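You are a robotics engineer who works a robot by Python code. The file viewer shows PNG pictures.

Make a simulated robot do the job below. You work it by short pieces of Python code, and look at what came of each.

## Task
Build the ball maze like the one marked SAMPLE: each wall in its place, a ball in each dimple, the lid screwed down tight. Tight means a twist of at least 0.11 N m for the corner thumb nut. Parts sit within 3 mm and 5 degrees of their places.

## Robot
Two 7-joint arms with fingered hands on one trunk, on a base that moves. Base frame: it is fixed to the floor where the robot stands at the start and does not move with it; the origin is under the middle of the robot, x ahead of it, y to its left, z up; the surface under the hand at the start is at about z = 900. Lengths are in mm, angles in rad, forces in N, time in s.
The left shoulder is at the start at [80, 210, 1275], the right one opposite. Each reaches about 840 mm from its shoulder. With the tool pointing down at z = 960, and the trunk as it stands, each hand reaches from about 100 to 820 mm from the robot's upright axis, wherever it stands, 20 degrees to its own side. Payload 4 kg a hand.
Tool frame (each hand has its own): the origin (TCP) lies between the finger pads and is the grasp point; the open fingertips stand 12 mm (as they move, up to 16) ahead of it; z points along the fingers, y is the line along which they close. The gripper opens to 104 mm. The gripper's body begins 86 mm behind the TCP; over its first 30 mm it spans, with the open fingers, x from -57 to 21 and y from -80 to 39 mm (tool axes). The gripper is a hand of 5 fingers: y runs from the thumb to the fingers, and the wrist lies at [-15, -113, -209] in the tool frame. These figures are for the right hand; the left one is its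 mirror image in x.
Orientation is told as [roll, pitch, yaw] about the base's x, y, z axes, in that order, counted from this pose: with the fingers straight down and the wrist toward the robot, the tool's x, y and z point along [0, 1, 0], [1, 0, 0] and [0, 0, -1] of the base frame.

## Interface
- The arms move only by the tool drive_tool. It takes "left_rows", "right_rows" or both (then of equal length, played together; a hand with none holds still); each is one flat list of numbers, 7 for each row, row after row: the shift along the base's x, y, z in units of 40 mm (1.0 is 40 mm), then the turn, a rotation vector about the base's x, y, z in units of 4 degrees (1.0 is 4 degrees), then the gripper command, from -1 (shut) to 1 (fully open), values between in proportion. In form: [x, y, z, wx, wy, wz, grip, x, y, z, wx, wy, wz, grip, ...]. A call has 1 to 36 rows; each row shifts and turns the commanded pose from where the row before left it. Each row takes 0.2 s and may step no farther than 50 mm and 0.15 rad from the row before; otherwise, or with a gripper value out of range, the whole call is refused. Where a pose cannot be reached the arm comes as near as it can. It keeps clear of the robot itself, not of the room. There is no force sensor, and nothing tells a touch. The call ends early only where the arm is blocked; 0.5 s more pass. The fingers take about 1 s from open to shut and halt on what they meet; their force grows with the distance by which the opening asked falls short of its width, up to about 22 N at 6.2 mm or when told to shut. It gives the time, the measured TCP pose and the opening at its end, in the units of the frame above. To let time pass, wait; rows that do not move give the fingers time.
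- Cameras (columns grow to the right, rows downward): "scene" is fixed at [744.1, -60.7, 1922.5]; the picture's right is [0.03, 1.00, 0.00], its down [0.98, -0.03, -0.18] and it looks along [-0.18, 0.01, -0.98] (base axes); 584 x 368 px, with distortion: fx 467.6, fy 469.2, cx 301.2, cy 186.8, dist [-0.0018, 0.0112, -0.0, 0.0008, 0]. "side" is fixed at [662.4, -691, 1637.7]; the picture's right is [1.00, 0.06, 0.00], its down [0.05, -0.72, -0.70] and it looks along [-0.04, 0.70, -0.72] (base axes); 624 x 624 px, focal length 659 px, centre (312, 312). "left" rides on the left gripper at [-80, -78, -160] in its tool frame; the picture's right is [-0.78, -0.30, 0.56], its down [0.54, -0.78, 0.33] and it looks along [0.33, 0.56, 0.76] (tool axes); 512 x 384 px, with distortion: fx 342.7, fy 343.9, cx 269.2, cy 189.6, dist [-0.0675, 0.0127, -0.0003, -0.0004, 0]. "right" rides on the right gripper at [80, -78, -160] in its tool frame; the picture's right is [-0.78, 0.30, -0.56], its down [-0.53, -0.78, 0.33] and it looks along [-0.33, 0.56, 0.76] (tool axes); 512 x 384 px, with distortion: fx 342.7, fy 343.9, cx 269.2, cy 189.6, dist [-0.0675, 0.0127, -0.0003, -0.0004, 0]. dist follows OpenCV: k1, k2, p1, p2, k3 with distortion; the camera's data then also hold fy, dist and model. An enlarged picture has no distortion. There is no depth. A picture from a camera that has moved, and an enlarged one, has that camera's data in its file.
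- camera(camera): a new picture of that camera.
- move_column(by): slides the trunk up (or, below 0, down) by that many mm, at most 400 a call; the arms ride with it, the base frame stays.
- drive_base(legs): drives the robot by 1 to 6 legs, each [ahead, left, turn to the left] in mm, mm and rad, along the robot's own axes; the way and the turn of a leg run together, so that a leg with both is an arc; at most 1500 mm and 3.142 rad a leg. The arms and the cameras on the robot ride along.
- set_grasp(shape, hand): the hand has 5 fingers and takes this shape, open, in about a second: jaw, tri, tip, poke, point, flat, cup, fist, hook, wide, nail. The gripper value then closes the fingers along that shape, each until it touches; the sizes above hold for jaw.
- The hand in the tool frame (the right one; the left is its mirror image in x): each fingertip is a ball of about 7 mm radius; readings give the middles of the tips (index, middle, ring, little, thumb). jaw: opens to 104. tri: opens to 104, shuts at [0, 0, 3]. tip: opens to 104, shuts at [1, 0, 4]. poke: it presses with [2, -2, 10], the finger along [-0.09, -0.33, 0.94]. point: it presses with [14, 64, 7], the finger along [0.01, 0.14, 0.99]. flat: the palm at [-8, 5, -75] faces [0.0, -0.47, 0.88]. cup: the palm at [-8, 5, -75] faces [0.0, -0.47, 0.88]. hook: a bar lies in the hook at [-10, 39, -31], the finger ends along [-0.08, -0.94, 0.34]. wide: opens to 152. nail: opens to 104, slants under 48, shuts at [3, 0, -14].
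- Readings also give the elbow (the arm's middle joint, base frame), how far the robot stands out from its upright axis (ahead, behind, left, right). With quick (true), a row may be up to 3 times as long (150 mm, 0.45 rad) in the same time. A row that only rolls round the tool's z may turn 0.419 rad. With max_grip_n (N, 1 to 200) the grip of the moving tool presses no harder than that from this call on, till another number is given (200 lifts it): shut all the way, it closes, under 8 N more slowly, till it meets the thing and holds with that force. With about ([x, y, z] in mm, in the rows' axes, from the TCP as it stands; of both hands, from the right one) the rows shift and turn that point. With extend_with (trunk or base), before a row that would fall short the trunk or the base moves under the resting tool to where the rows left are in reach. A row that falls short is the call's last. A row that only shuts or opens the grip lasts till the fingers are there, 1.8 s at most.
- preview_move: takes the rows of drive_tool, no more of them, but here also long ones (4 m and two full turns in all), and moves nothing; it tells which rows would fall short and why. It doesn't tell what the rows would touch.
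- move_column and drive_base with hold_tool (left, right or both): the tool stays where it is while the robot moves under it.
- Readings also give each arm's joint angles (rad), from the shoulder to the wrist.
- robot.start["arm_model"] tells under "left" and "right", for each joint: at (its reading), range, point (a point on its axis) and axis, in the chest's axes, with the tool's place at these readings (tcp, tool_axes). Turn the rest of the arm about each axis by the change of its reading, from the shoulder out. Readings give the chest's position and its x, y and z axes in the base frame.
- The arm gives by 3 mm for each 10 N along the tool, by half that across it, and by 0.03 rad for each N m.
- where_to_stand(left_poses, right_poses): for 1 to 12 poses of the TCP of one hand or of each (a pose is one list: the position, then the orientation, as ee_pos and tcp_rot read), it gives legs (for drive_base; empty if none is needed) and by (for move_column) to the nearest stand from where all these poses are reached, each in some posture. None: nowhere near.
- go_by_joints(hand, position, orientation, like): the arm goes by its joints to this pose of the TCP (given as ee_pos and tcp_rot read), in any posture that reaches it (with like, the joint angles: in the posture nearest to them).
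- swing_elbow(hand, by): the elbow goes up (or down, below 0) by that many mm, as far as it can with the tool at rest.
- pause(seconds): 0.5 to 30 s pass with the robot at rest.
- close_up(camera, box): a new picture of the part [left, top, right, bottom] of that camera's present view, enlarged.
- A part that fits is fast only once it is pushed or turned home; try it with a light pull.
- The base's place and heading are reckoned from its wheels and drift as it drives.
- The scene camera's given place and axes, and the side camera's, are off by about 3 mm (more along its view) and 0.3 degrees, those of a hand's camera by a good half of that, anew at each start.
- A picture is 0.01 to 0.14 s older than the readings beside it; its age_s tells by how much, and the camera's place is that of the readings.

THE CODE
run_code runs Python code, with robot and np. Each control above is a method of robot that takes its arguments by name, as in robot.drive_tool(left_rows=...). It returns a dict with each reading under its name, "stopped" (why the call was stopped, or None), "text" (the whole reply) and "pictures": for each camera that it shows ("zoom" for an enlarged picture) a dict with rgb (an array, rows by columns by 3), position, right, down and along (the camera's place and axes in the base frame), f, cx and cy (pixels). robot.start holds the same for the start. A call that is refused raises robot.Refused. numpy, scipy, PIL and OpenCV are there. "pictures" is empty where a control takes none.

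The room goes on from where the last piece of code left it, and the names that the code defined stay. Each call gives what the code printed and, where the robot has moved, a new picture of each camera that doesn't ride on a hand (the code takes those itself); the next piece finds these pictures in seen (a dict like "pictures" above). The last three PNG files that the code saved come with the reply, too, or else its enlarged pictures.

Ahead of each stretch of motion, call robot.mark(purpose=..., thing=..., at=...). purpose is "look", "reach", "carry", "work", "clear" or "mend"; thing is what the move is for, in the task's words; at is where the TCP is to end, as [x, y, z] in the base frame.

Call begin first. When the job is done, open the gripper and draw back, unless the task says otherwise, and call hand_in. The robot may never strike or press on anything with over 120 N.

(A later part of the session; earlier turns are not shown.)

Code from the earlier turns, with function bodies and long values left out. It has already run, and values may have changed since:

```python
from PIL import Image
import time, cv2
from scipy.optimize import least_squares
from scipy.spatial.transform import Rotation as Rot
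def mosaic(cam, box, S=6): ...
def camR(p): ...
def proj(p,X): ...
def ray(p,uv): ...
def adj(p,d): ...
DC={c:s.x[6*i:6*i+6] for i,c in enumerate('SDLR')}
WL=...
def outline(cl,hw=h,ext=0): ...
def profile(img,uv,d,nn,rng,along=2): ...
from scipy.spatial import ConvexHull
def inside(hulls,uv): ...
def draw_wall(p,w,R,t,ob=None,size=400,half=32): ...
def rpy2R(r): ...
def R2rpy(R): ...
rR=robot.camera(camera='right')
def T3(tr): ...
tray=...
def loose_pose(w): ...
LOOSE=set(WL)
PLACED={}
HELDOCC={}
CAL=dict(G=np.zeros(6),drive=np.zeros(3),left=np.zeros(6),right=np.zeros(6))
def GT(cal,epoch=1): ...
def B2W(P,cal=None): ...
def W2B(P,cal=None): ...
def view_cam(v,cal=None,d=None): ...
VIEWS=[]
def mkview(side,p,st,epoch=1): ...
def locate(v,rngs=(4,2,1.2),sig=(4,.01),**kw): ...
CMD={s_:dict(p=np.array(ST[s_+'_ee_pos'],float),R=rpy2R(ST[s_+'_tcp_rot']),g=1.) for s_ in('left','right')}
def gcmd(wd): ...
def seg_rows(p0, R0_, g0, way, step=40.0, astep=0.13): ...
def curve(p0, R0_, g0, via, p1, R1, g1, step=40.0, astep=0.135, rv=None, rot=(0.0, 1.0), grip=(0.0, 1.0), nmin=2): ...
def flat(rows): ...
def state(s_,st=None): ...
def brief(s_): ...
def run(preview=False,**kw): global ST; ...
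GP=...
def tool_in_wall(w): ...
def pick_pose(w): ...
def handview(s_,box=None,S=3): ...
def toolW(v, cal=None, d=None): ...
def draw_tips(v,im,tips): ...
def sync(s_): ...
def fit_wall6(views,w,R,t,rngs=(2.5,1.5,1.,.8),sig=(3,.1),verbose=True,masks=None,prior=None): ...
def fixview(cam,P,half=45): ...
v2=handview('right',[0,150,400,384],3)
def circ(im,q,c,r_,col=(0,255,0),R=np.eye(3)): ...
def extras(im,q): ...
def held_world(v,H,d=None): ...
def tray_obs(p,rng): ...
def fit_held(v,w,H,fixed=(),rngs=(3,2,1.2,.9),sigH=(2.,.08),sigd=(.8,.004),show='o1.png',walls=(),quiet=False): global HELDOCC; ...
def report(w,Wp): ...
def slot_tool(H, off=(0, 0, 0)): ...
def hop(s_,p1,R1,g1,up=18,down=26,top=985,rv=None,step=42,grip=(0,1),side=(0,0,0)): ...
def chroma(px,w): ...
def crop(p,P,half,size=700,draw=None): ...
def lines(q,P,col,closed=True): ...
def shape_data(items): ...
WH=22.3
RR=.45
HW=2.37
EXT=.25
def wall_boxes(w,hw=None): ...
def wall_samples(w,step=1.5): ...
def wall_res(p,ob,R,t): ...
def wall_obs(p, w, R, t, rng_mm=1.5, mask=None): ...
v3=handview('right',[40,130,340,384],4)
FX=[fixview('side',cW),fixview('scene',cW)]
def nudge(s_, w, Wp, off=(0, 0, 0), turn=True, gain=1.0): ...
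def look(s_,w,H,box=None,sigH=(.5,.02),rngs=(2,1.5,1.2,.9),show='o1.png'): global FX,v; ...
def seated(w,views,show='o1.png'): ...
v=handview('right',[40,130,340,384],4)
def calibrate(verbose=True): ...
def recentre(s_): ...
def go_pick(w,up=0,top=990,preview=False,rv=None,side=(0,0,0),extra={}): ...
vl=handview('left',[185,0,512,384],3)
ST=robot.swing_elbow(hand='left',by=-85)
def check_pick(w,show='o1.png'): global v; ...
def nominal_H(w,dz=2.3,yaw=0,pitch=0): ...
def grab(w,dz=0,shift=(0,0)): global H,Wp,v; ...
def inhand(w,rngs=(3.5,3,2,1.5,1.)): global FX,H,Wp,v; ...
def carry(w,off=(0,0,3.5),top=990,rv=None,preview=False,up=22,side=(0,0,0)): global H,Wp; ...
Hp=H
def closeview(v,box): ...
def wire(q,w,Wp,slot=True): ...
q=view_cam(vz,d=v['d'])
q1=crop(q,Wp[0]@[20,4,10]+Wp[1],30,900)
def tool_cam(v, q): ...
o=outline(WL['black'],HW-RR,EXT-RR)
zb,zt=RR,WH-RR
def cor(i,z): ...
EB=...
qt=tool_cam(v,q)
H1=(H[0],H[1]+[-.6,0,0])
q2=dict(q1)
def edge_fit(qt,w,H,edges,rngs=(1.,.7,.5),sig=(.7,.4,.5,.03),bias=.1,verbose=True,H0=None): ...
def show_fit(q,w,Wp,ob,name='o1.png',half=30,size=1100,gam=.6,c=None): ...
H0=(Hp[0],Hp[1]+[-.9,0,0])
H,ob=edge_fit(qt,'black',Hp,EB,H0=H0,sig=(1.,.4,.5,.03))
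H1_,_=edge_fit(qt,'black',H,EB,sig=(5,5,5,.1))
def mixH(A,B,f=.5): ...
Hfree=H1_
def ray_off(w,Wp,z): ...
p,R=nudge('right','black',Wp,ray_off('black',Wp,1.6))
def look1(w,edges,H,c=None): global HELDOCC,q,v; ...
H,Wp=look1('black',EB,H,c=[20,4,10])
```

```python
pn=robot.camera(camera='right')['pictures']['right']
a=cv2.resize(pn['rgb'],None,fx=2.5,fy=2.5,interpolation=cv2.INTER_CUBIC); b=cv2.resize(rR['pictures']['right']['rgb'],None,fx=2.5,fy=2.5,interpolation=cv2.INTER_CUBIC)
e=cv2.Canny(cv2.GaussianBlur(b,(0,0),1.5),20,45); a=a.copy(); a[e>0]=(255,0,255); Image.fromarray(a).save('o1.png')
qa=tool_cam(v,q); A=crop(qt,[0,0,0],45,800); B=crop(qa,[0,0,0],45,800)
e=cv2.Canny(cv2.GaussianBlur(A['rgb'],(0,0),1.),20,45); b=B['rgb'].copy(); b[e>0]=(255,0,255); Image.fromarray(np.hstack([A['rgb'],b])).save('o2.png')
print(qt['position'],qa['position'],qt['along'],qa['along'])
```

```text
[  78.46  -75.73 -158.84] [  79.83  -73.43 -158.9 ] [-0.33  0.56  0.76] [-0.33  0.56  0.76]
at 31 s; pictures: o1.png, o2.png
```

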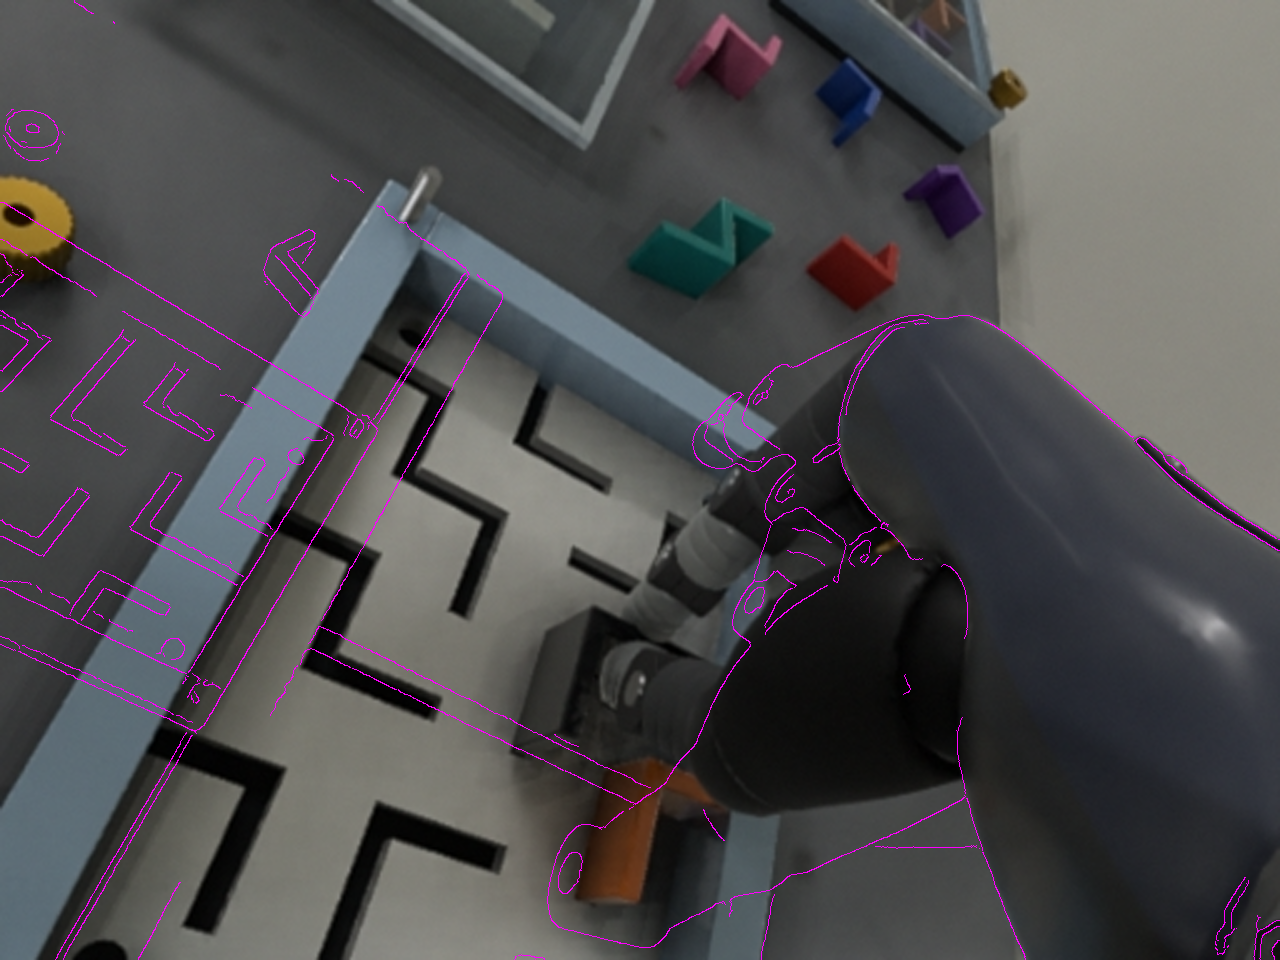

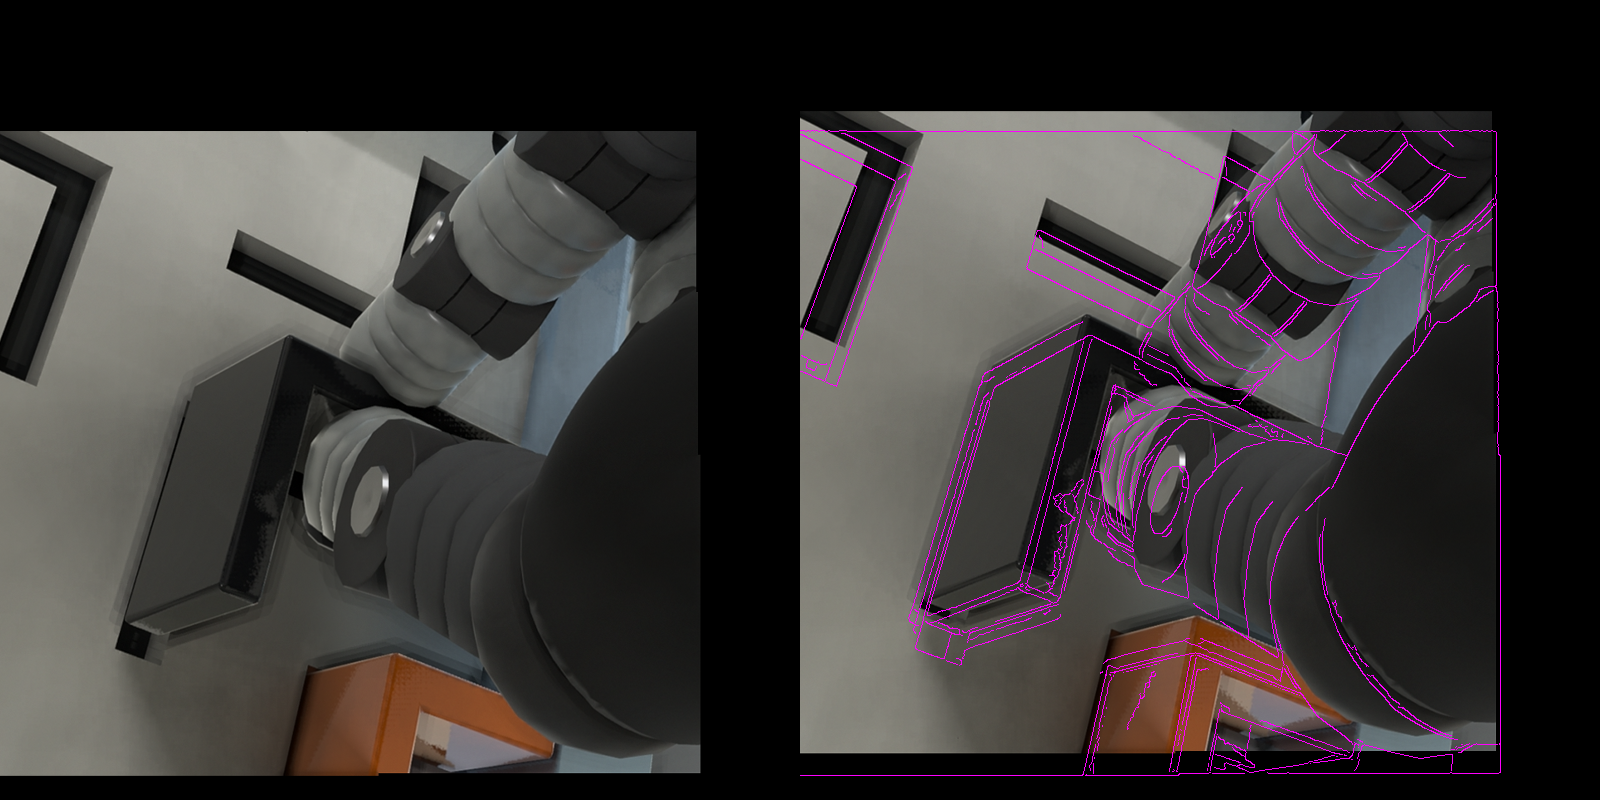

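```python
def cam_in_tool(v):
    Rt=rpy2R(v['rot']); return Rt.T@(np.array(v['p']['position'])-v['pivot']),camR(v['p'])@Rt
MOUNT={}
for s_ in('left','right'):
    L=[cam_in_tool(v_) for v_ in VIEWS+[vl,v,v2,v3] if v_['side']==s_]
    for a,b in L: print(s_,a,np.degrees(Rot.from_matrix(b@L[0][1].T).as_rotvec()))
    MOUNT[s_]=L
Mr=Rot.from_matrix([b for a,b in MOUNT['right']]+[np.diag([-1,1,1])@b@np.diag([-1,1,1]) for a,b in MOUNT['left']]).mean().as_matrix(); print(Mr.round(4).tolist())
```

```text
left [ -79.68  -75.88 -158.82] [0. 0. 0.]
left [ -80.71  -77.62 -161.38] [ 0.03 -0.04  0.08]
left [ -81.04  -78.39 -159.12] [-0.11 -0.   -0.04]
right [  80.32  -76.9  -160.75] [0. 0. 0.]
right [  79.47  -77.16 -160.65] [0.06 0.09 0.12]
right [  81.85  -77.27 -158.6 ] [ 0.09 -0.09  0.01]
right [  81.71  -76.81 -160.53] [ 0.08 -0.14 -0.  ]
right [  81.06  -79.6  -159.02] [-0.05  0.05  0.12]
right [  80.94  -75.09 -159.4 ] [ 0.2  -0.14  0.07]
right [  80.31  -77.57 -159.39] [-0.13 -0.04  0.13]
right [  81.56  -76.8  -160.61] [ 0.05 -0.12 -0.14]
[[-0.776, 0.2959, -0.557], [-0.5351, -0.7765, 0.3329], [-0.334, 0.5564, 0.7608]]
at 31 s; pictures: none, as the robot has not moved
```

```python
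Mx=np.diag([-1,1,1.]); MNT=dict(right=(np.array([80,-78,-160.]),Mr),left=(np.array([-80,-78,-160.]),Mx@Mr@Mx))
def setpose(p,v):
    Rt=rpy2R(v['rot']); a,M=MNT[v['side']]; p['position']=v['pivot']+Rt@a; p['right'],p['down'],p['along']=M@Rt.T; return p
def unify(v):
    if v.get('uni'): return
    a,M=MNT[v['side']]; R1=rpy2R(v['rot']); R2_=camR(v['p']).T@M; Rm=Rot.from_matrix([R1,R2_]).mean().as_matrix()
    old=view_cam(v,d=v['d']) if v['obs'] is not None else None
    v['pivot']=(v['pivot']+np.array(v['p']['position'])-Rm@a)/2; v['rot']=R2rpy(Rm); setpose(v['p'],v); v['uni']=True
    if old is not None:
        new=view_cam(v); Rd=camR(old).T@camR(new); c=v['pivot']; v['d']=np.r_[old['position']-(Rd@(new['position']-c)+c),Rot.from_matrix(Rd).as_rotvec()]
_mkview=mkview
def mkview(side,p,st,epoch=1):
    v=_mkview(side,p,st,epoch); unify(v); v['cmd']=(CMD[side]['p'].copy(),CMD[side]['R'].copy()); return v
for v_ in VIEWS+[v]: unify(v_)
VIEWS.append(v); calibrate()
def fine(v,box=None):
    vz=dict(v); vz['p']=setpose(mosaic(v['side'],box or ([170,200,320,330] if v['side']=='right' else [218,200,368,330]),S=6),v); return view_cam(vz,d=v['d'])
q=fine(v); qn=tool_cam(v,q); print(qn['position'])
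# carry the first in-hand pose over through the camera's frame
def via_cam(H,qa,qb): Rr=camR(qb).T@camR(qa); return Rr@H[0],Rr@(H[1]-qa['position'])+qb['position']
Hf=via_cam(Hfree,qt,qn)
Hf,ob=edge_fit(qn,'black',Hf,EB,sig=(3,3,3,.05)); report('black',held_world(v,Hf)); show_fit(q,'black',held_world(v,Hf),ob,c=[20,4,10])
print('TCP in wall',-Hf[0].T@Hf[1])
```

```text
G [ 1.85 -0.29 -0.99] [-0.03 -0.02  0.01] L [-0.31  1.66  0.6 ] [-0.02  0.03 -0.03] R [ 0.85 -1.14  1.9 ] [-0.06  0.1  -0.02] chi 13.8
view d [[-0.3, -0.0, 0.4], [0.4, 0.4, -0.3], [-0.3, -0.7, 0.0], [0.3, 0.1, -0.1], [-0.1, 0.2, -0.3]]
[  79.31  -75.8  -159.41]
in hand moved [-0.04  0.05  0.12] [ 0.01 -0.01 -0.03] n 85 rms 0.02 sd [0.15 0.2  0.49]
black against slot: turn [-0.27  0.15  0.19] foot offsets [[-1.08, 0.25, 0.86], [-1.08, 0.11, 0.97], [-0.99, 0.11, 1.1]]
TCP in wall [25.78 12.49 22.97]
at 31 s; pictures: o1.png
```

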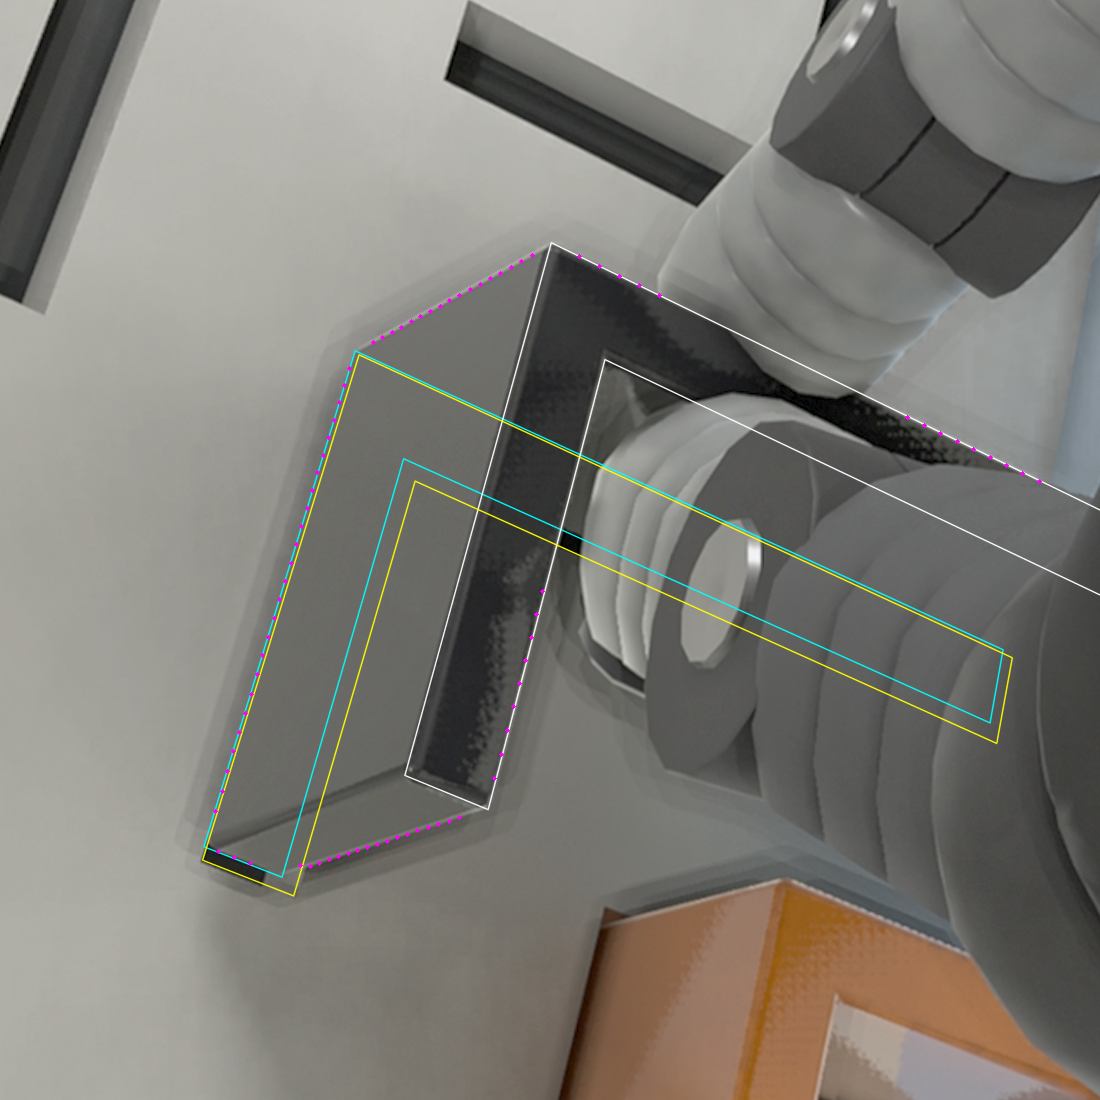

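```python
H=Hf; Wp=held_world(v,H)
def enter(s_,w,Wp,z0,zray,zend,turn=False):
    # onto the line of sight at height z0, along it to zray, then straight down to zend
    p0,R=nudge(s_,w,Wp,ray_off(w,Wp,z0),turn=turn); p1,_=nudge(s_,w,Wp,ray_off(w,Wp,zray),turn=turn); p2=p1+[0,0,zend-zray]
    robot.mark(purpose='carry',thing=w+' wall',at=p2.round(1).tolist())
    run(**{s_:[(p0,R,-1,1),(p0,R,-1,1),(p1,R,-1,2),(p2,R,-1,2),(p2,R,-1,2)]})
enter('right','black',Wp,1.0,-1.2,-3.6)
H0=H; H,Wp=look1('black',EB,H,c=[20,4,10])
```

```text
right t 32.9 pos [ 735.7 -281.5  933.8] rot [ 0.46 -3.61 86.57] err [-0.57 -0.41  0.76] [0.27 0.3  0.09] w 0.1 tips [0.0, 6.3, 3.2] [0.0, -8.7, 3.2] elbow [450.7, -458.0, 1085.7] q [ 0.28  0.94 -0.56  0.83  1.14 -1.53 -1.35] chest [153.0, -173.0, 1275.1]  
right d [ 0.63  0.39 -0.89] [-0.13 -0.11 -0.07] sd 0.05 {'tray': 217} out 0
in hand moved [ 0.19  0.58 -0.06] [-0.28 -0.32  0.44] n 84 rms 0.04 sd [0.08 0.09 0.21]
black against slot: turn [-0.13 -0.22 -0.34] foot offsets [[0.95, 0.51, -3.55], [0.95, 0.78, -3.72], [0.79, 0.78, -3.66]]
at 33 s; pictures: scene, side, o1.png
```

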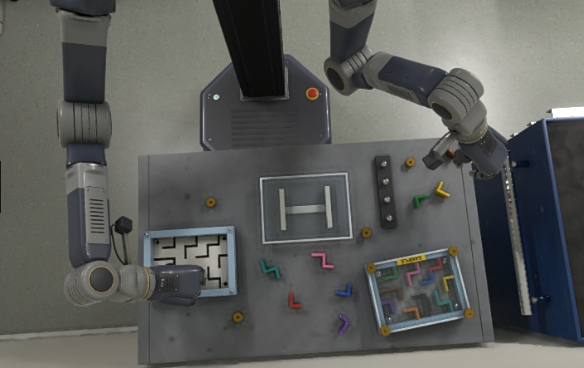

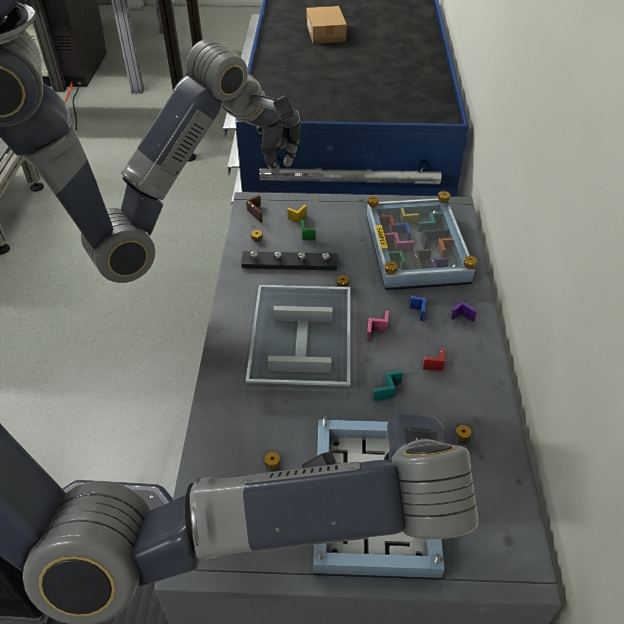

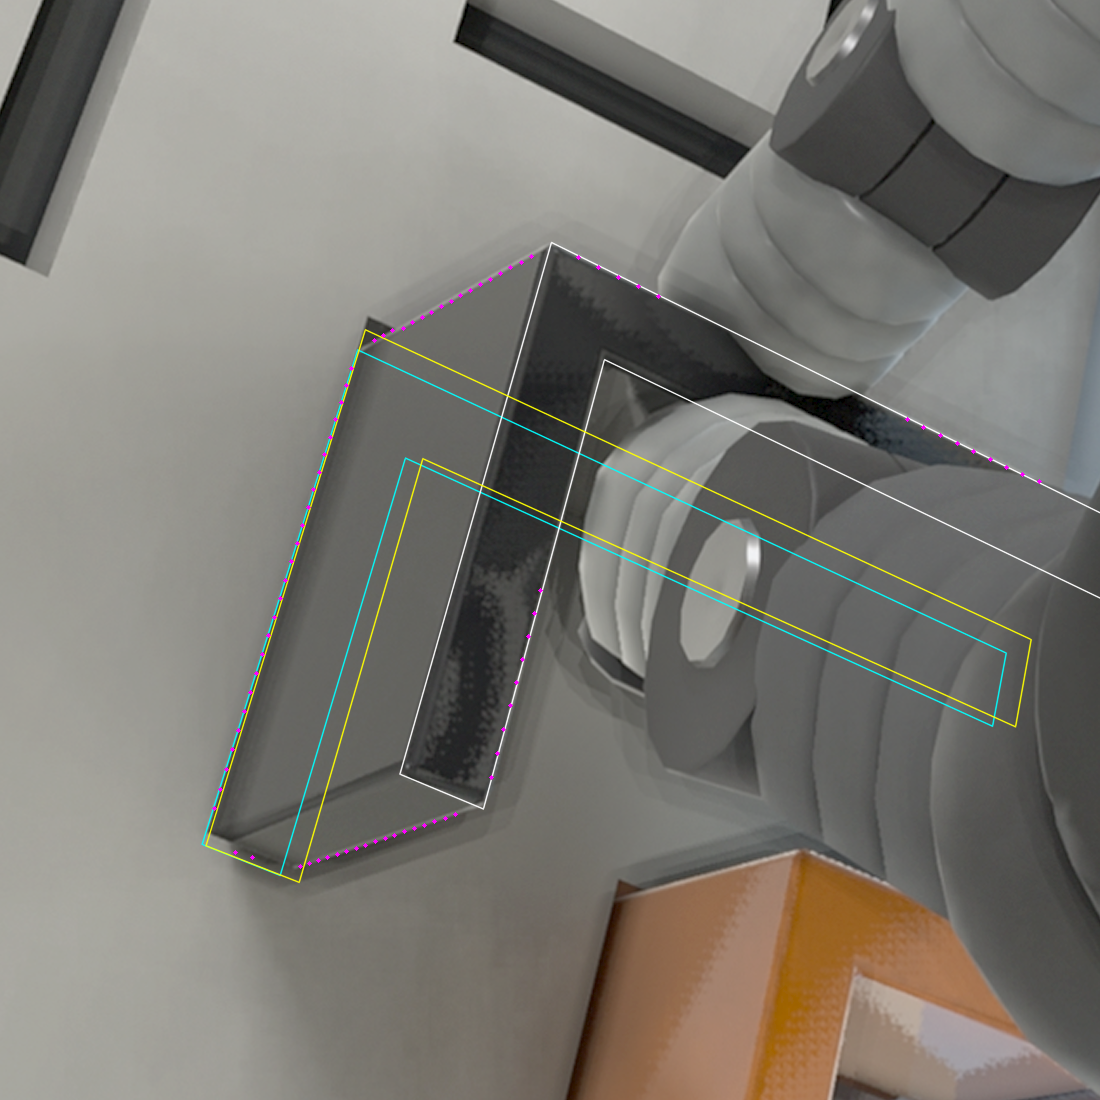

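```python
q=fine(v); qn=tool_cam(v,q)
Hn,ob=edge_fit(qn,'black',H0,[EB[i] for i in(0,2,3,4,5)],sig=(.4,.25,.25,.015)); Wp=held_world(v,Hn); report('black',Wp); show_fit(q,'black',Wp,ob,c=[20,4,10],size=900)
def follow(v): 
    R,t=toolW(v); print('true minus command',W2B(t)-v['cmd'][0],np.degrees(Rot.from_matrix(GT(CAL)[0].T@R@v['cmd'][1].T).as_rotvec()))
follow(v); follow(VIEWS[-1])
```

```text
in hand moved [ 0.07  0.03 -0.03] [-0.22 -0.38  0.21] n 57 rms 0.02 sd [0.1  0.1  0.22]
black against slot: turn [-0.19 -0.29 -0.12] foot offsets [[1.05, 0.05, -3.57], [1.05, 0.14, -3.8], [1.0, 0.14, -3.71]]
true minus command [ 0.13  1.05 -0.73] [ 0.11  0.17 -0.04]
Traceback (most recent call last):
  File "code54", line 6, in <module>
    follow(v); follow(VIEWS[-1])
               ~~~~~~^^^^^^^^^^^
  File "code54", line 5, in follow
    R,t=toolW(v); print('true minus command',W2B(t)-v['cmd'][0],np.degrees(Rot.from_matrix(GT(CAL)[0].T@R@v['cmd'][1].T).as_rotvec()))
                                                    ~^^^^^^^
KeyError: 'cmd'
at 33 s; pictures: o1.png
```

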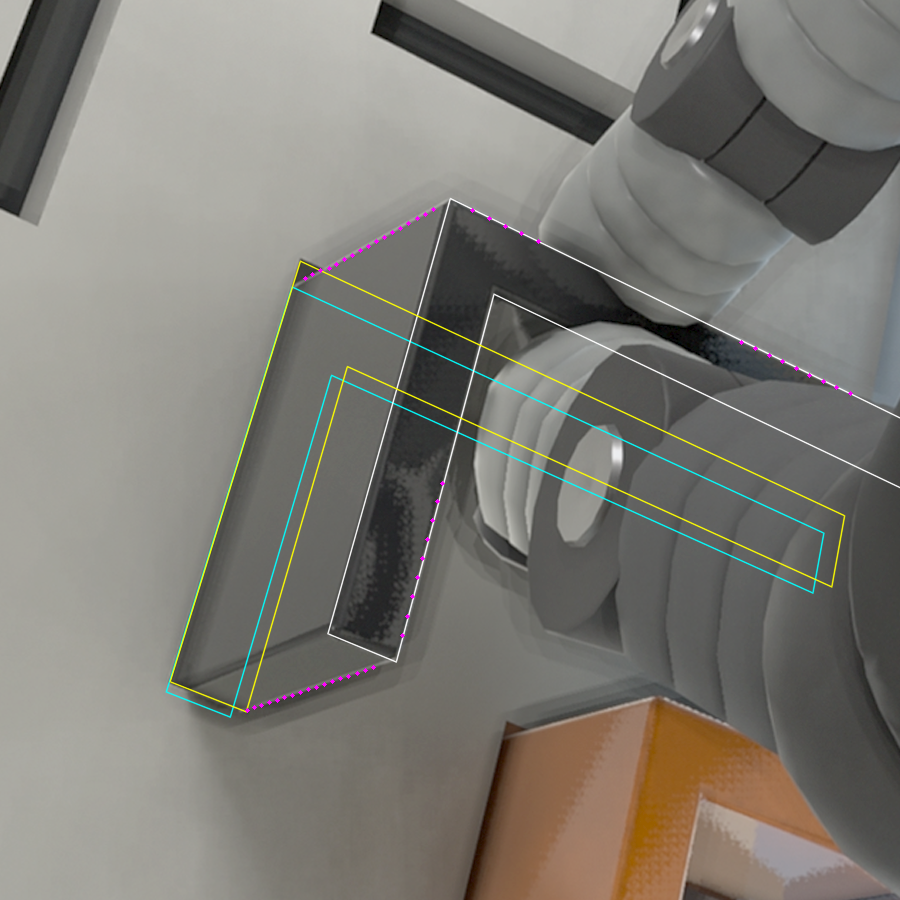

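```python
def release(w,dz=1.2,wd=9.5,shift=(0,0)):
    s_=GP[w][0]; c=CMD[s_]; p,R=c['p']-[0,0,dz],c['R']; p2=p+R@[*shift,0]
    robot.mark(purpose='clear',thing=w+' wall',at=(p2+[0,0,26]).round(1).tolist())
    run(**{s_:[(p,R,-1,1),(p,R,gcmd(wd),1),(p2,R,gcmd(wd),1),(p2+[0,0,10],R,gcmd(wd),1),(p2+[0,0,28],R,gcmd(wd),1)]})
    Rt,tt=T3(tray); PLACED[w]=(Rt,tt-[0,0,4.8])
def check_seated(ws,show='o2.png'):
    global FT
    FT=[adj(robot.close_up(camera='side',box=[305,415,455,585])['pictures']['zoom'],DC['D']),adj(mosaic('scene',[140,222,240,304]),DC['S'])]
    ims=[]
    for w in ws:
        ps=seated(w,FT,show=None); ims+=[draw_wall(p_,w,*ps,None,size=400,half=36) for p_ in FT]
    Image.fromarray(np.hstack(ims)).save(show)
VIEWS.append(v)
release('black',1.3); recentre('right')
go_pick('teal',top=985); check_pick('teal'); follow(v); check_seated(['black'])
```

```text
right t 35.0 pos [ 735.5 -281.1  959.4] rot [ 0.29 -3.44 86.57] err [-0.77 -0.01 -0.34] [0.09 0.14 0.08] w 8.3 tips [1.1, 12.3, 3.6] [0.2, -13.5, 3.3] elbow [455.4, -463.2, 1096.0] q [ 0.3   0.98 -0.59  0.88  1.18 -1.57 -1.29] chest [152.7, -172.9, 1274.4]  
right t 37.9 pos [ 731.  -122.4  923.4] rot [ 0.   -0.11 15.18] err [ 0.05  1.12 -0.52] [-0.   -0.13  0.29] w 15.8 tips [1.1, 16.1, 4.0] [0.1, -16.5, 2.7] elbow [423.2, -377.8, 1048.2] q [-0.1   0.75 -0.7   1.22  0.16 -1.24  0.53] chest [152.1, -170.4, 1273.7]  
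right d [-0.33  0.25 -0.47] [-0.03  0.03  0.02] sd 0.12 {'teal': 75} out 2
TCP off its aim, tool axes [1.56 0.11 0.53]
true minus command [-0.29  1.53 -0.52] [ 0.02 -0.05  0.3 ]
black against slot: turn [ 0.06 -0.42 -0.47] foot offsets [[0.5, -0.59, -4.08], [0.5, -0.23, -4.41], [0.29, -0.23, -4.44]]
  top over rim [0.48 0.15 0.13] [49, 48]
at 38 s; pictures: scene, side, o1.png, o2.png
```

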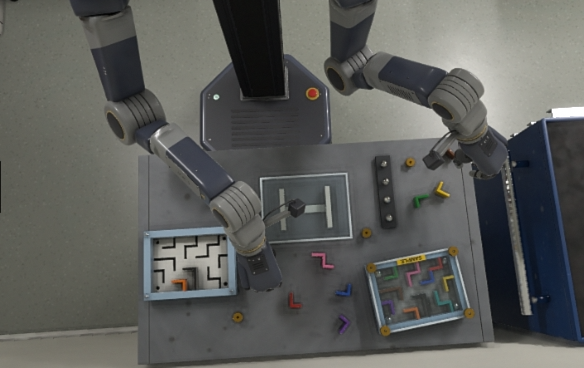

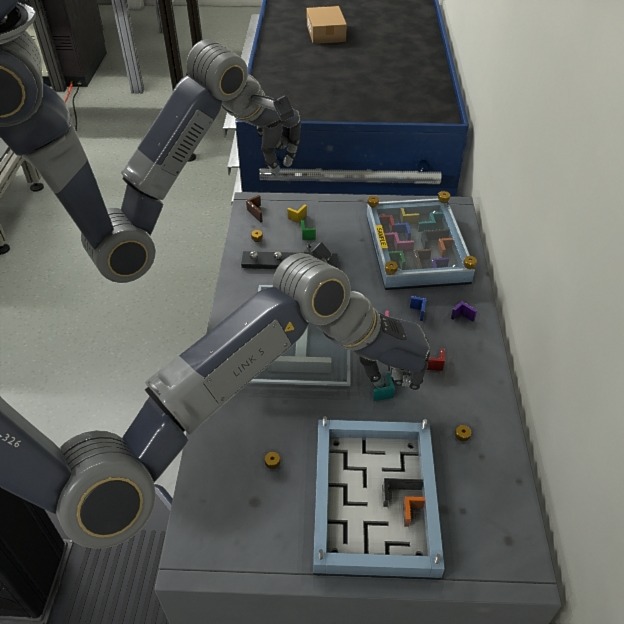

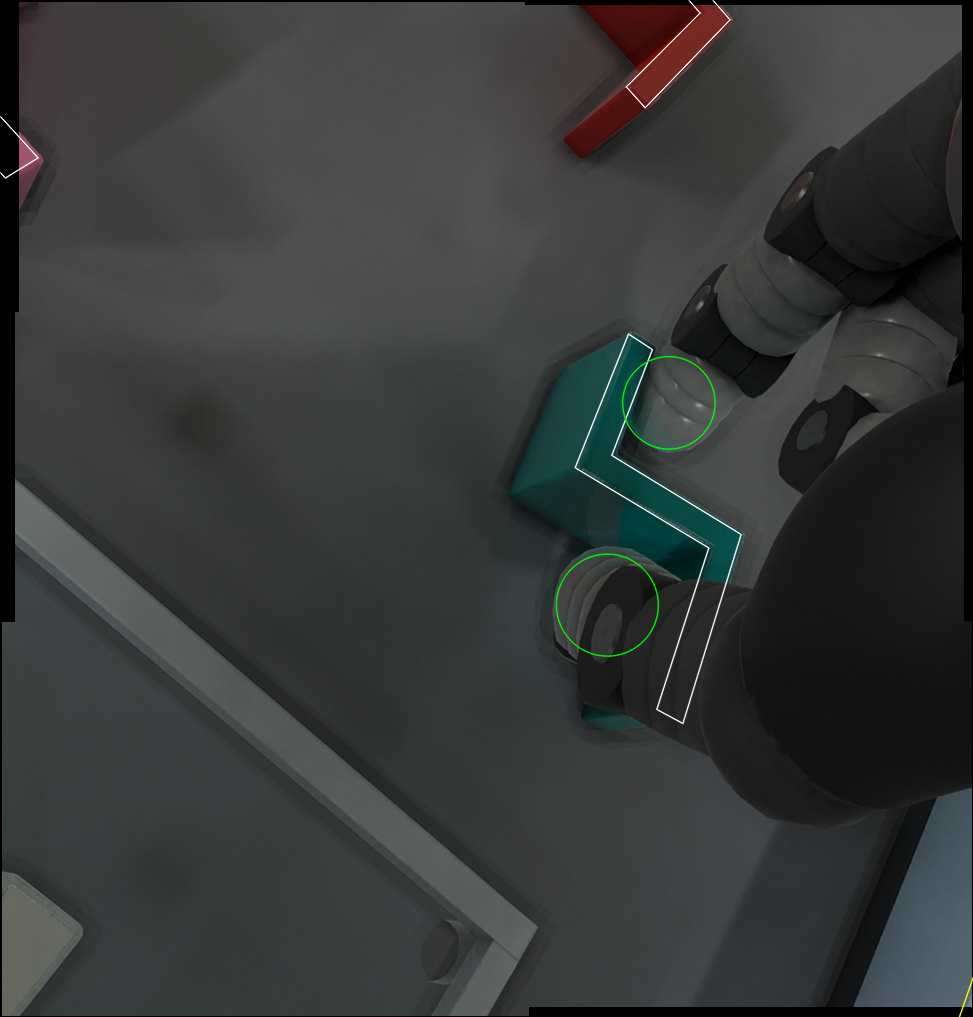

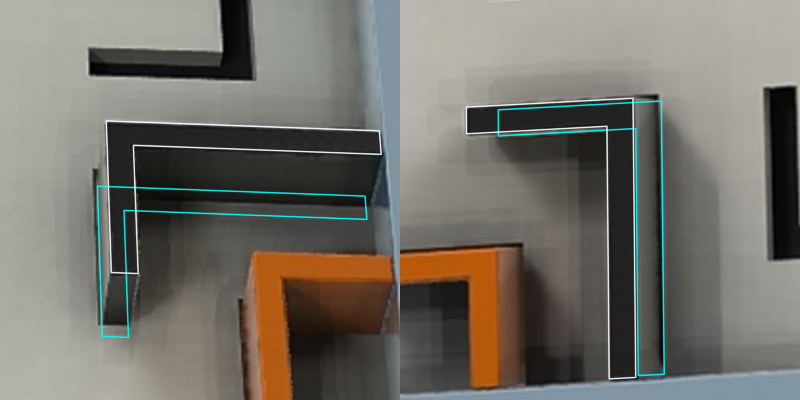

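```python
def recentre(s_,gain=.7):
    c=CMD[s_]
    if v['side']==s_ and 'cmd' in v and not v.get('used'):
        R,t=toolW(v); c['p']=c['p']+gain*(W2B(t)-v['cmd'][0]); c['R']=Rot.from_rotvec(gain*Rot.from_matrix(GT(CAL)[0].T@R@v['cmd'][1].T).as_rotvec()).as_matrix()@c['R']; v['used']=True
TURN=dict(right=(3.,.4,-5.3),left=(3.,-.4,5.3))
def grab(w,dz=0,shift=(0,0)):
    global H,Wp,v
    s_=GP[w][0]; recentre(s_); c=CMD[s_]; p=c['p']+[0,0,dz]+c['R']@[*shift,0]; R=c['R']
    R0w,t0w=toolW(v); Rw,tw_=loose_pose(w); H=(R0w.T@Rw,R0w.T@(tw_+[0,0,1.5-dz]-t0w)-[*shift,0])
    Rd=Rot.from_rotvec(np.radians(TURN[s_])).as_matrix(); H=(Rd@H[0],Rd@(H[1]-[0,0,4])+[0,0,4])
    run(**{s_:([(p,R,gcmd(13),1)] if dz or any(shift) else [])+[(p,R,-1,1),(p,R,-1,1)]},max_grip_n=9)
    LOOSE.discard(w); inhand(w)
def inhand(w,rngs=(3.,2.5,2,1.5,1.),use=(0,1)):
    global H,Wp,v,FX
    s_=GP[w][0]; v=handview(s_,[100,130,340,384] if s_=='right' else [195,130,435,384],4)
    Wp=held_world(v,H); cW=Wp[0]@np.r_[np.mean(WL[w],0),10]+Wp[1]; FX=[fixview(('side','scene')[i],cW) for i in use]
    H,Wp=fit_held(v,w,H,FX,sigH=(1.2,.05),sigd=(.45,.0018),rngs=rngs)
    print('TCP in wall',-H[0].T@H[1]-[*GP[w][1],0],'wall turned in hand',np.degrees(Rot.from_matrix(H[0]@tool_in_wall(w)[0]).as_rotvec()))
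    d=v['d'].copy(); H1,_=fit_held(v,w,H,[],sigH=(4,.05),rngs=(1.,),show=None); v['d']=d; print('hand only: TCP in wall',-H1[0].T@H1[1]-[*GP[w][1],0])
grab('teal',shift=(-1.3,0))
```

```text
right t 39.4 pos [ 731.3 -123.3  923.9] rot [ 0.   -0.11 15.18] err [0.21 0.4  0.34] [-0.02 -0.09  0.08] w 3.0 tips [1.5, 7.0, 4.2] [-0.4, -8.4, 1.0] elbow [423.2, -377.8, 1048.2] q [-0.1   0.75 -0.7   1.22  0.16 -1.24  0.52] chest [152.1, -170.3, 1273.7]  
view d [-0.21  0.03 -0.08] [ 0.    0.02 -0.02] n world 0 rms 0.00 | in hand moved [-0.18 -0.28  1.02] [-1.24  0.98 -1.15] n 83 [57, 0] rms [0.15 0.07 0.  ] foot sd [0.24 0.3  0.39]
TCP in wall [ 0.28  0.52 21.59] wall turned in hand [ 1.77  1.28 -6.18]
view d [0. 0. 0.] [ 0. -0.  0.] n world 0 rms 0.00 | in hand moved [-0.04  0.01  0.14] [-0.52 -0.22 -0.22] n 83 [] rms [0.12] foot sd [0.84 0.82 0.89]
hand only: TCP in wall [ 0.3   0.55 21.74]
at 39 s; pictures: scene, side, o1.png
```

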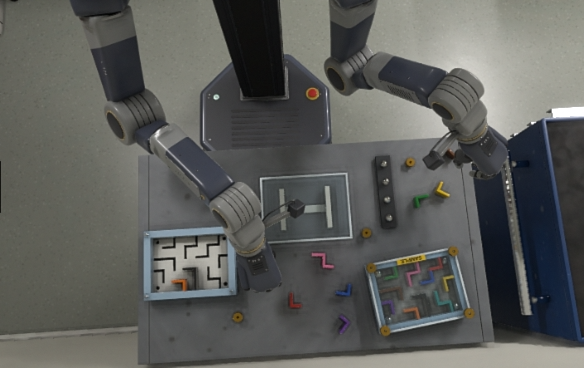

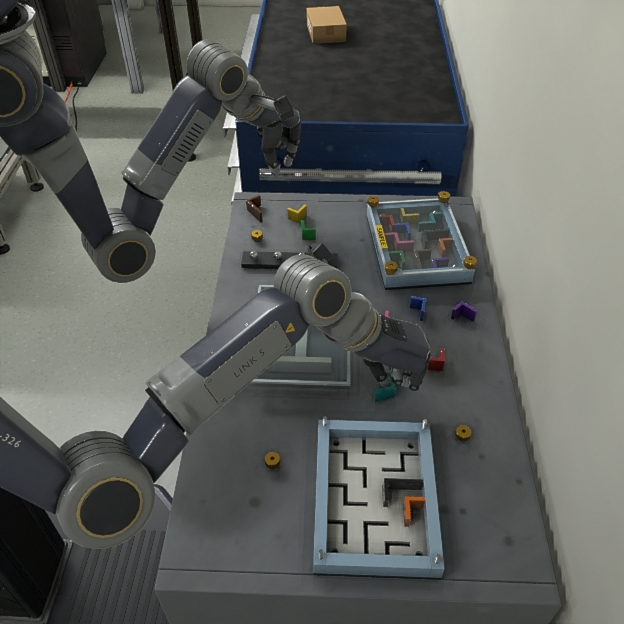

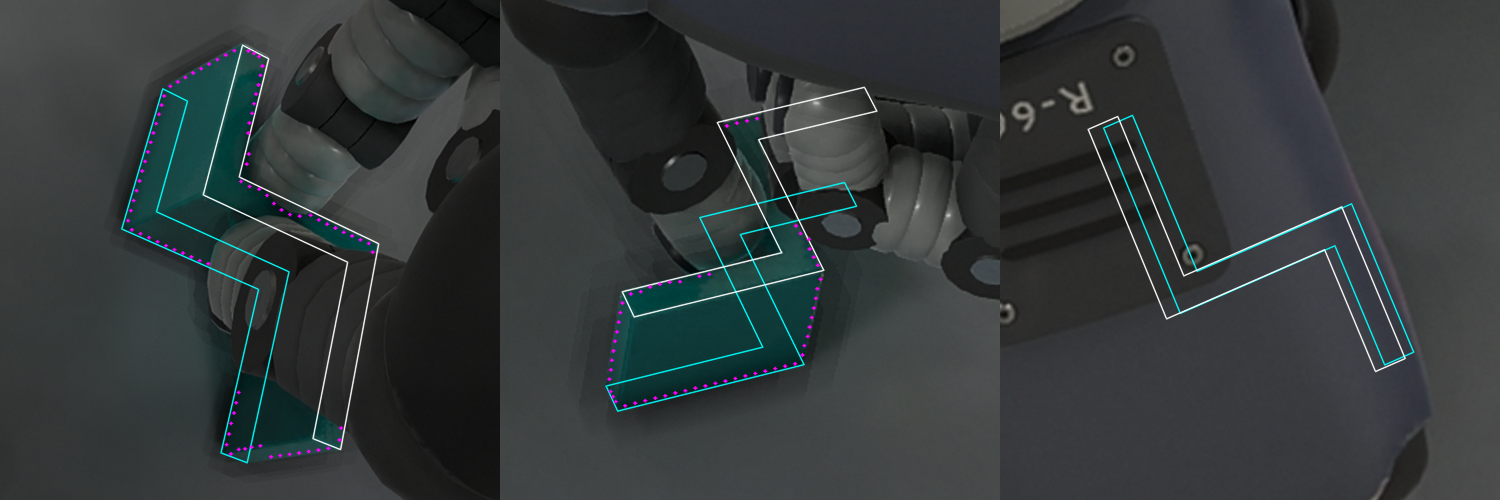

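```python
def look(s_,w,H,box=None,sigH=(.4,.015),rngs=(2,1.5,1.2,.9),show='o1.png',use=(0,1)):
    global v,FX
    box=box or ([40,130,340,384] if s_=='right' else [195,130,495,384])
    v=handview(s_,box,4); Wp=held_world(v,H); cW=Wp[0]@np.r_[np.mean(WL[w],0),10]+Wp[1]; FX=[fixview(('side','scene')[i],cW) for i in use]
    H,Wp=fit_held(v,w,H,FX,sigH=sigH,rngs=rngs,show=show); report(w,Wp); follow(v); return H,Wp
def carry(w,off=(0,0,3.5),top=990,rv=None,preview=False,up=22,side=(0,0,0),use=(0,1)):
    global H,Wp
    s_=GP[w][0]; p,R=slot_tool(H,off); way=hop(s_,p,R,-1,up=up,down=28,top=top,rv=rv,side=side)+[(p,R,-1,2)]
    if preview: print(np.degrees(R2rpy(R))); run(preview=True,**{s_:way}); return way
    robot.mark(purpose='carry',thing=w+' wall',at=p.round(1).tolist()); run(**{s_:way})
    if ST['stopped']: return
    H,Wp=look(s_,w,H,rngs=(2.5,1.5,1.2,.9),use=use)
carry('teal',(-1.3,0,3.2),up=26)
```

```text
right t 41.7 pos [ 742.6 -245.   938.3] rot [-1.09 -1.78 -4.53] err [-1.05 -1.01  0.4 ] [0.06 0.04 0.18] w 3.0 tips [0.5, 6.0, 4.3] [-0.4, -8.4, 1.0] elbow [395.5, -413.1, 1025.7] q [ 0.1   0.66 -0.68  1.4  -0.01 -1.38  0.65] chest [152.0, -170.7, 1273.8]  
view d [ 1.11  0.38 -0.6 ] [ 0.05  0.17 -0.1 ] n world 103 rms 0.04 | in hand moved [-0.02 -0.01  0.24] [ 0.75 -1.24  0.16] n 78 [51, 20] rms [0.12 0.17 0.29] foot sd [0.08 0.08 0.12]
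teal against slot: turn [-1.02  1.04 -0.18] foot offsets [[-1.56, -0.76, 2.18], [-1.56, -0.69, 2.56], [-1.63, -0.69, 2.99], [-1.62, -0.6, 3.46]]
true minus command [ 0.06 -0.36 -0.21] [0.12 0.17 0.04]
at 42 s; pictures: scene, side, o1.png
```

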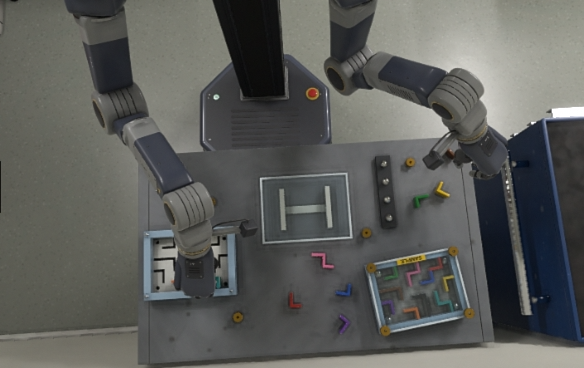

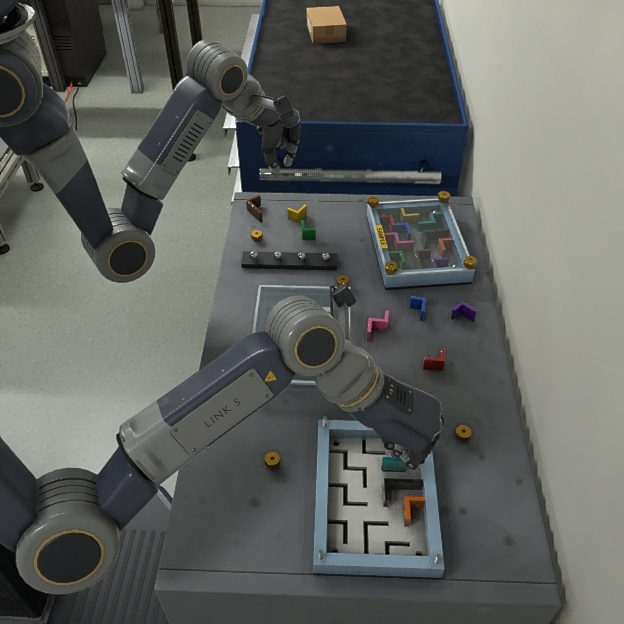

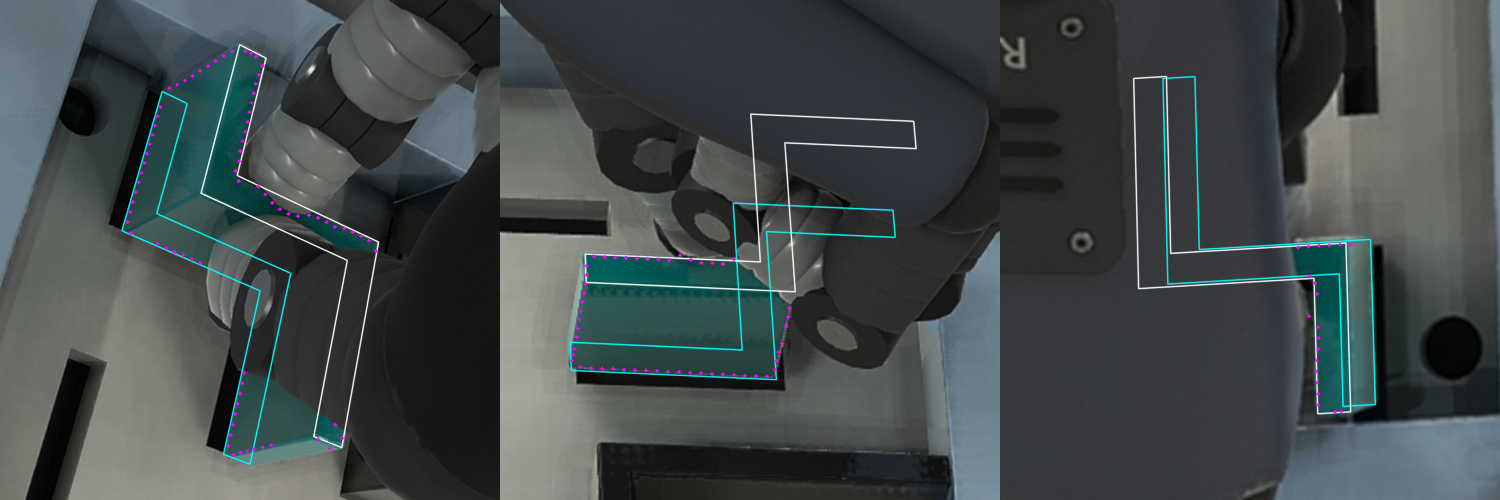

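```python
def lower(w,zend=-3.,off=(0,0),turn=True,z0=1.6,use=(0,1)):
    global H,Wp
    s_=GP[w][0]; VIEWS.append(v); p0,R=nudge(s_,w,Wp,(*off,z0),turn=turn); p2=p0+[0,0,zend-z0]; v['used']=True
    robot.mark(purpose='carry',thing=w+' wall',at=p2.round(1).tolist())
    run(**{s_:[(p0,R,-1,1),(p0,R,-1,1),(p2,R,-1,3),(p2,R,-1,2)]})
    H,Wp=look(s_,w,H,sigH=(.8,.03),use=use)
lower('teal')
```

```text
right t 43.2 pos [ 744.5 -244.4  932.7] rot [-0.11 -2.69 -4.58] err [-0.34 -0.74  0.55] [-0.09  0.06 -0.01] w 3.0 tips [0.5, 6.0, 4.3] [-0.4, -8.4, 1.0] elbow [392.7, -413.1, 1023.7] q [ 0.11  0.64 -0.68  1.4  -0.02 -1.34  0.66] chest [152.1, -170.6, 1273.8]  
view d [ 0.1   0.26 -0.3 ] [-0.02  0.12 -0.03] n world 75 rms 0.04 | in hand moved [ 0.06 -0.04 -0.02] [-0.04 -0.18  0.42] n 42 [27, 18] rms [0.17 0.57 0.2 ] foot sd [0.2  0.24 0.19]
teal against slot: turn [-0.34 -0.05 -0.56] foot offsets [[0.48, -0.23, -2.99], [0.49, -0.03, -3.01], [0.25, -0.02, -2.86], [0.25, 0.23, -2.89]]
true minus command [ 0.45 -0.33 -0.16] [-0.06  0.14 -0.08]
at 43 s; pictures: scene, side, o1.png
```

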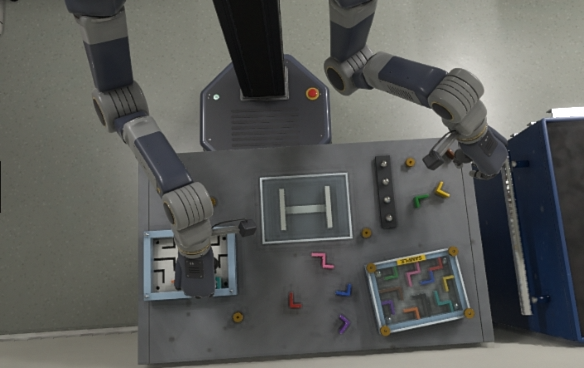

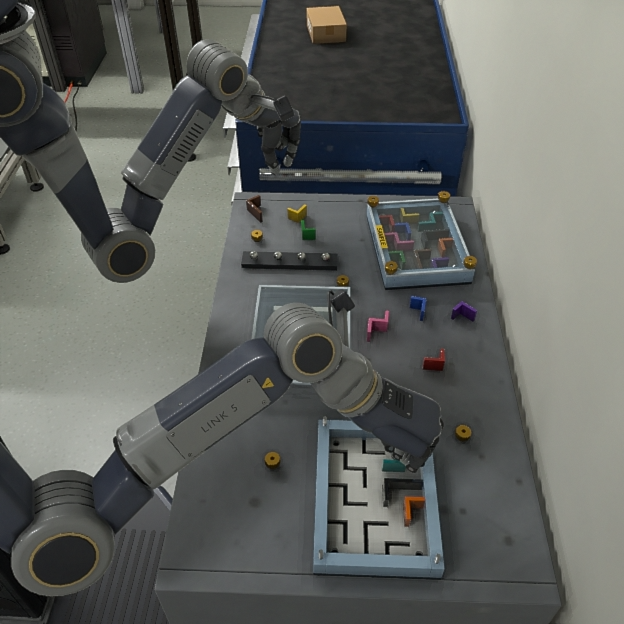

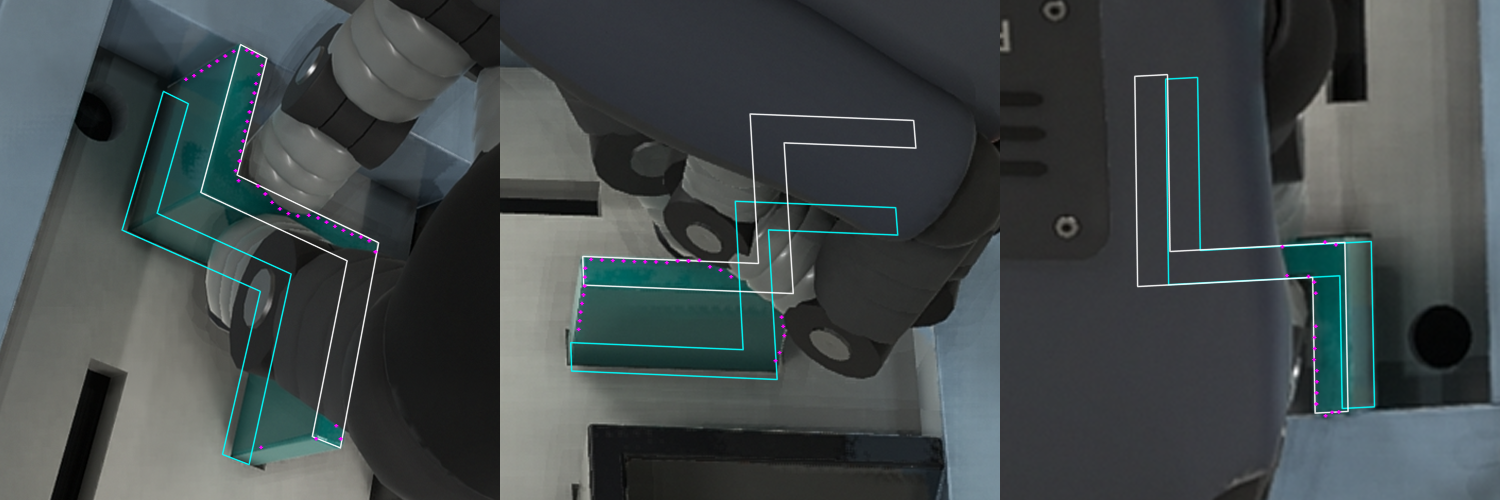

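```python
GP['pink']=('right',(-47.6,12),90); GP['red']=('right',(-47.6,60),90); GP['green']=('left',(-47.6,-36),-90); GP['brown']=('left',(-12,-48.5),0)
calibrate()
release('teal',.6); recentre('right')
go_pick('pink',top=990); check_pick('pink'); follow(v); check_seated(['teal'])
```

```text
G [ 2.12 -0.12 -1.06] [-0.04 -0.03 -0.01] L [-0.2   1.63  0.36] [ 0.    0.04 -0.02] R [ 0.87 -1.04  2.1 ] [-0.07  0.11 -0.  ] chi 19.8
view d [[-0.5, -0.8, 0.2], [0.1, 0.1, 0.0], [-0.4, 0.0, -0.1], [0.3, 0.1, -0.6], [0.7, 0.3, -0.4]]
right t 45.2 pos [ 744.1 -244.3  959.2] rot [-0.11 -2.81 -4.58] err [-0.74 -0.64 -0.35] [-0.1  -0.05 -0.01] w 10.7 tips [0.5, 12.1, 4.0] [-0.8, -12.6, 3.4] elbow [403.0, -411.9, 1032.4] q [ 0.1   0.68 -0.66  1.43 -0.   -1.41  0.64] chest [152.0, -170.6, 1273.8]  
right t 48.0 pos [727.8   0.2 924.1] rot [ 0.11 -0.06 -3.78] err [ 0.24 -1.16  0.01] [ 0.07 -0.1   0.21] w 17.7 tips [0.4, 15.7, 4.1] [-0.1, -16.3, 2.5] elbow [445.8, -255.9, 1108.2] q [-0.56  1.03 -0.65  0.68 -0.02 -1.28  1.1 ] chest [152.4, -171.1, 1274.5]  
right d [-0.56  0.14 -0.98] [-0.01  0.04  0.02] sd 0.09 {'pink': 61} out 2
TCP off its aim, tool axes [-0.84 -0.34  1.15]
true minus command [-0.4  -0.81 -1.15] [ 0.03 -0.05  0.2 ]
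teal against slot: turn [-0.12 -0.76  0.24] foot offsets [[0.14, 0.12, -3.83], [0.14, 0.04, -4.11], [0.24, 0.04, -4.05], [0.24, -0.07, -4.4]]
  top over rim [0.73 0.46 0.51 0.16] [65, 49]
at 48 s; pictures: scene, side, o1.png, o2.png
```

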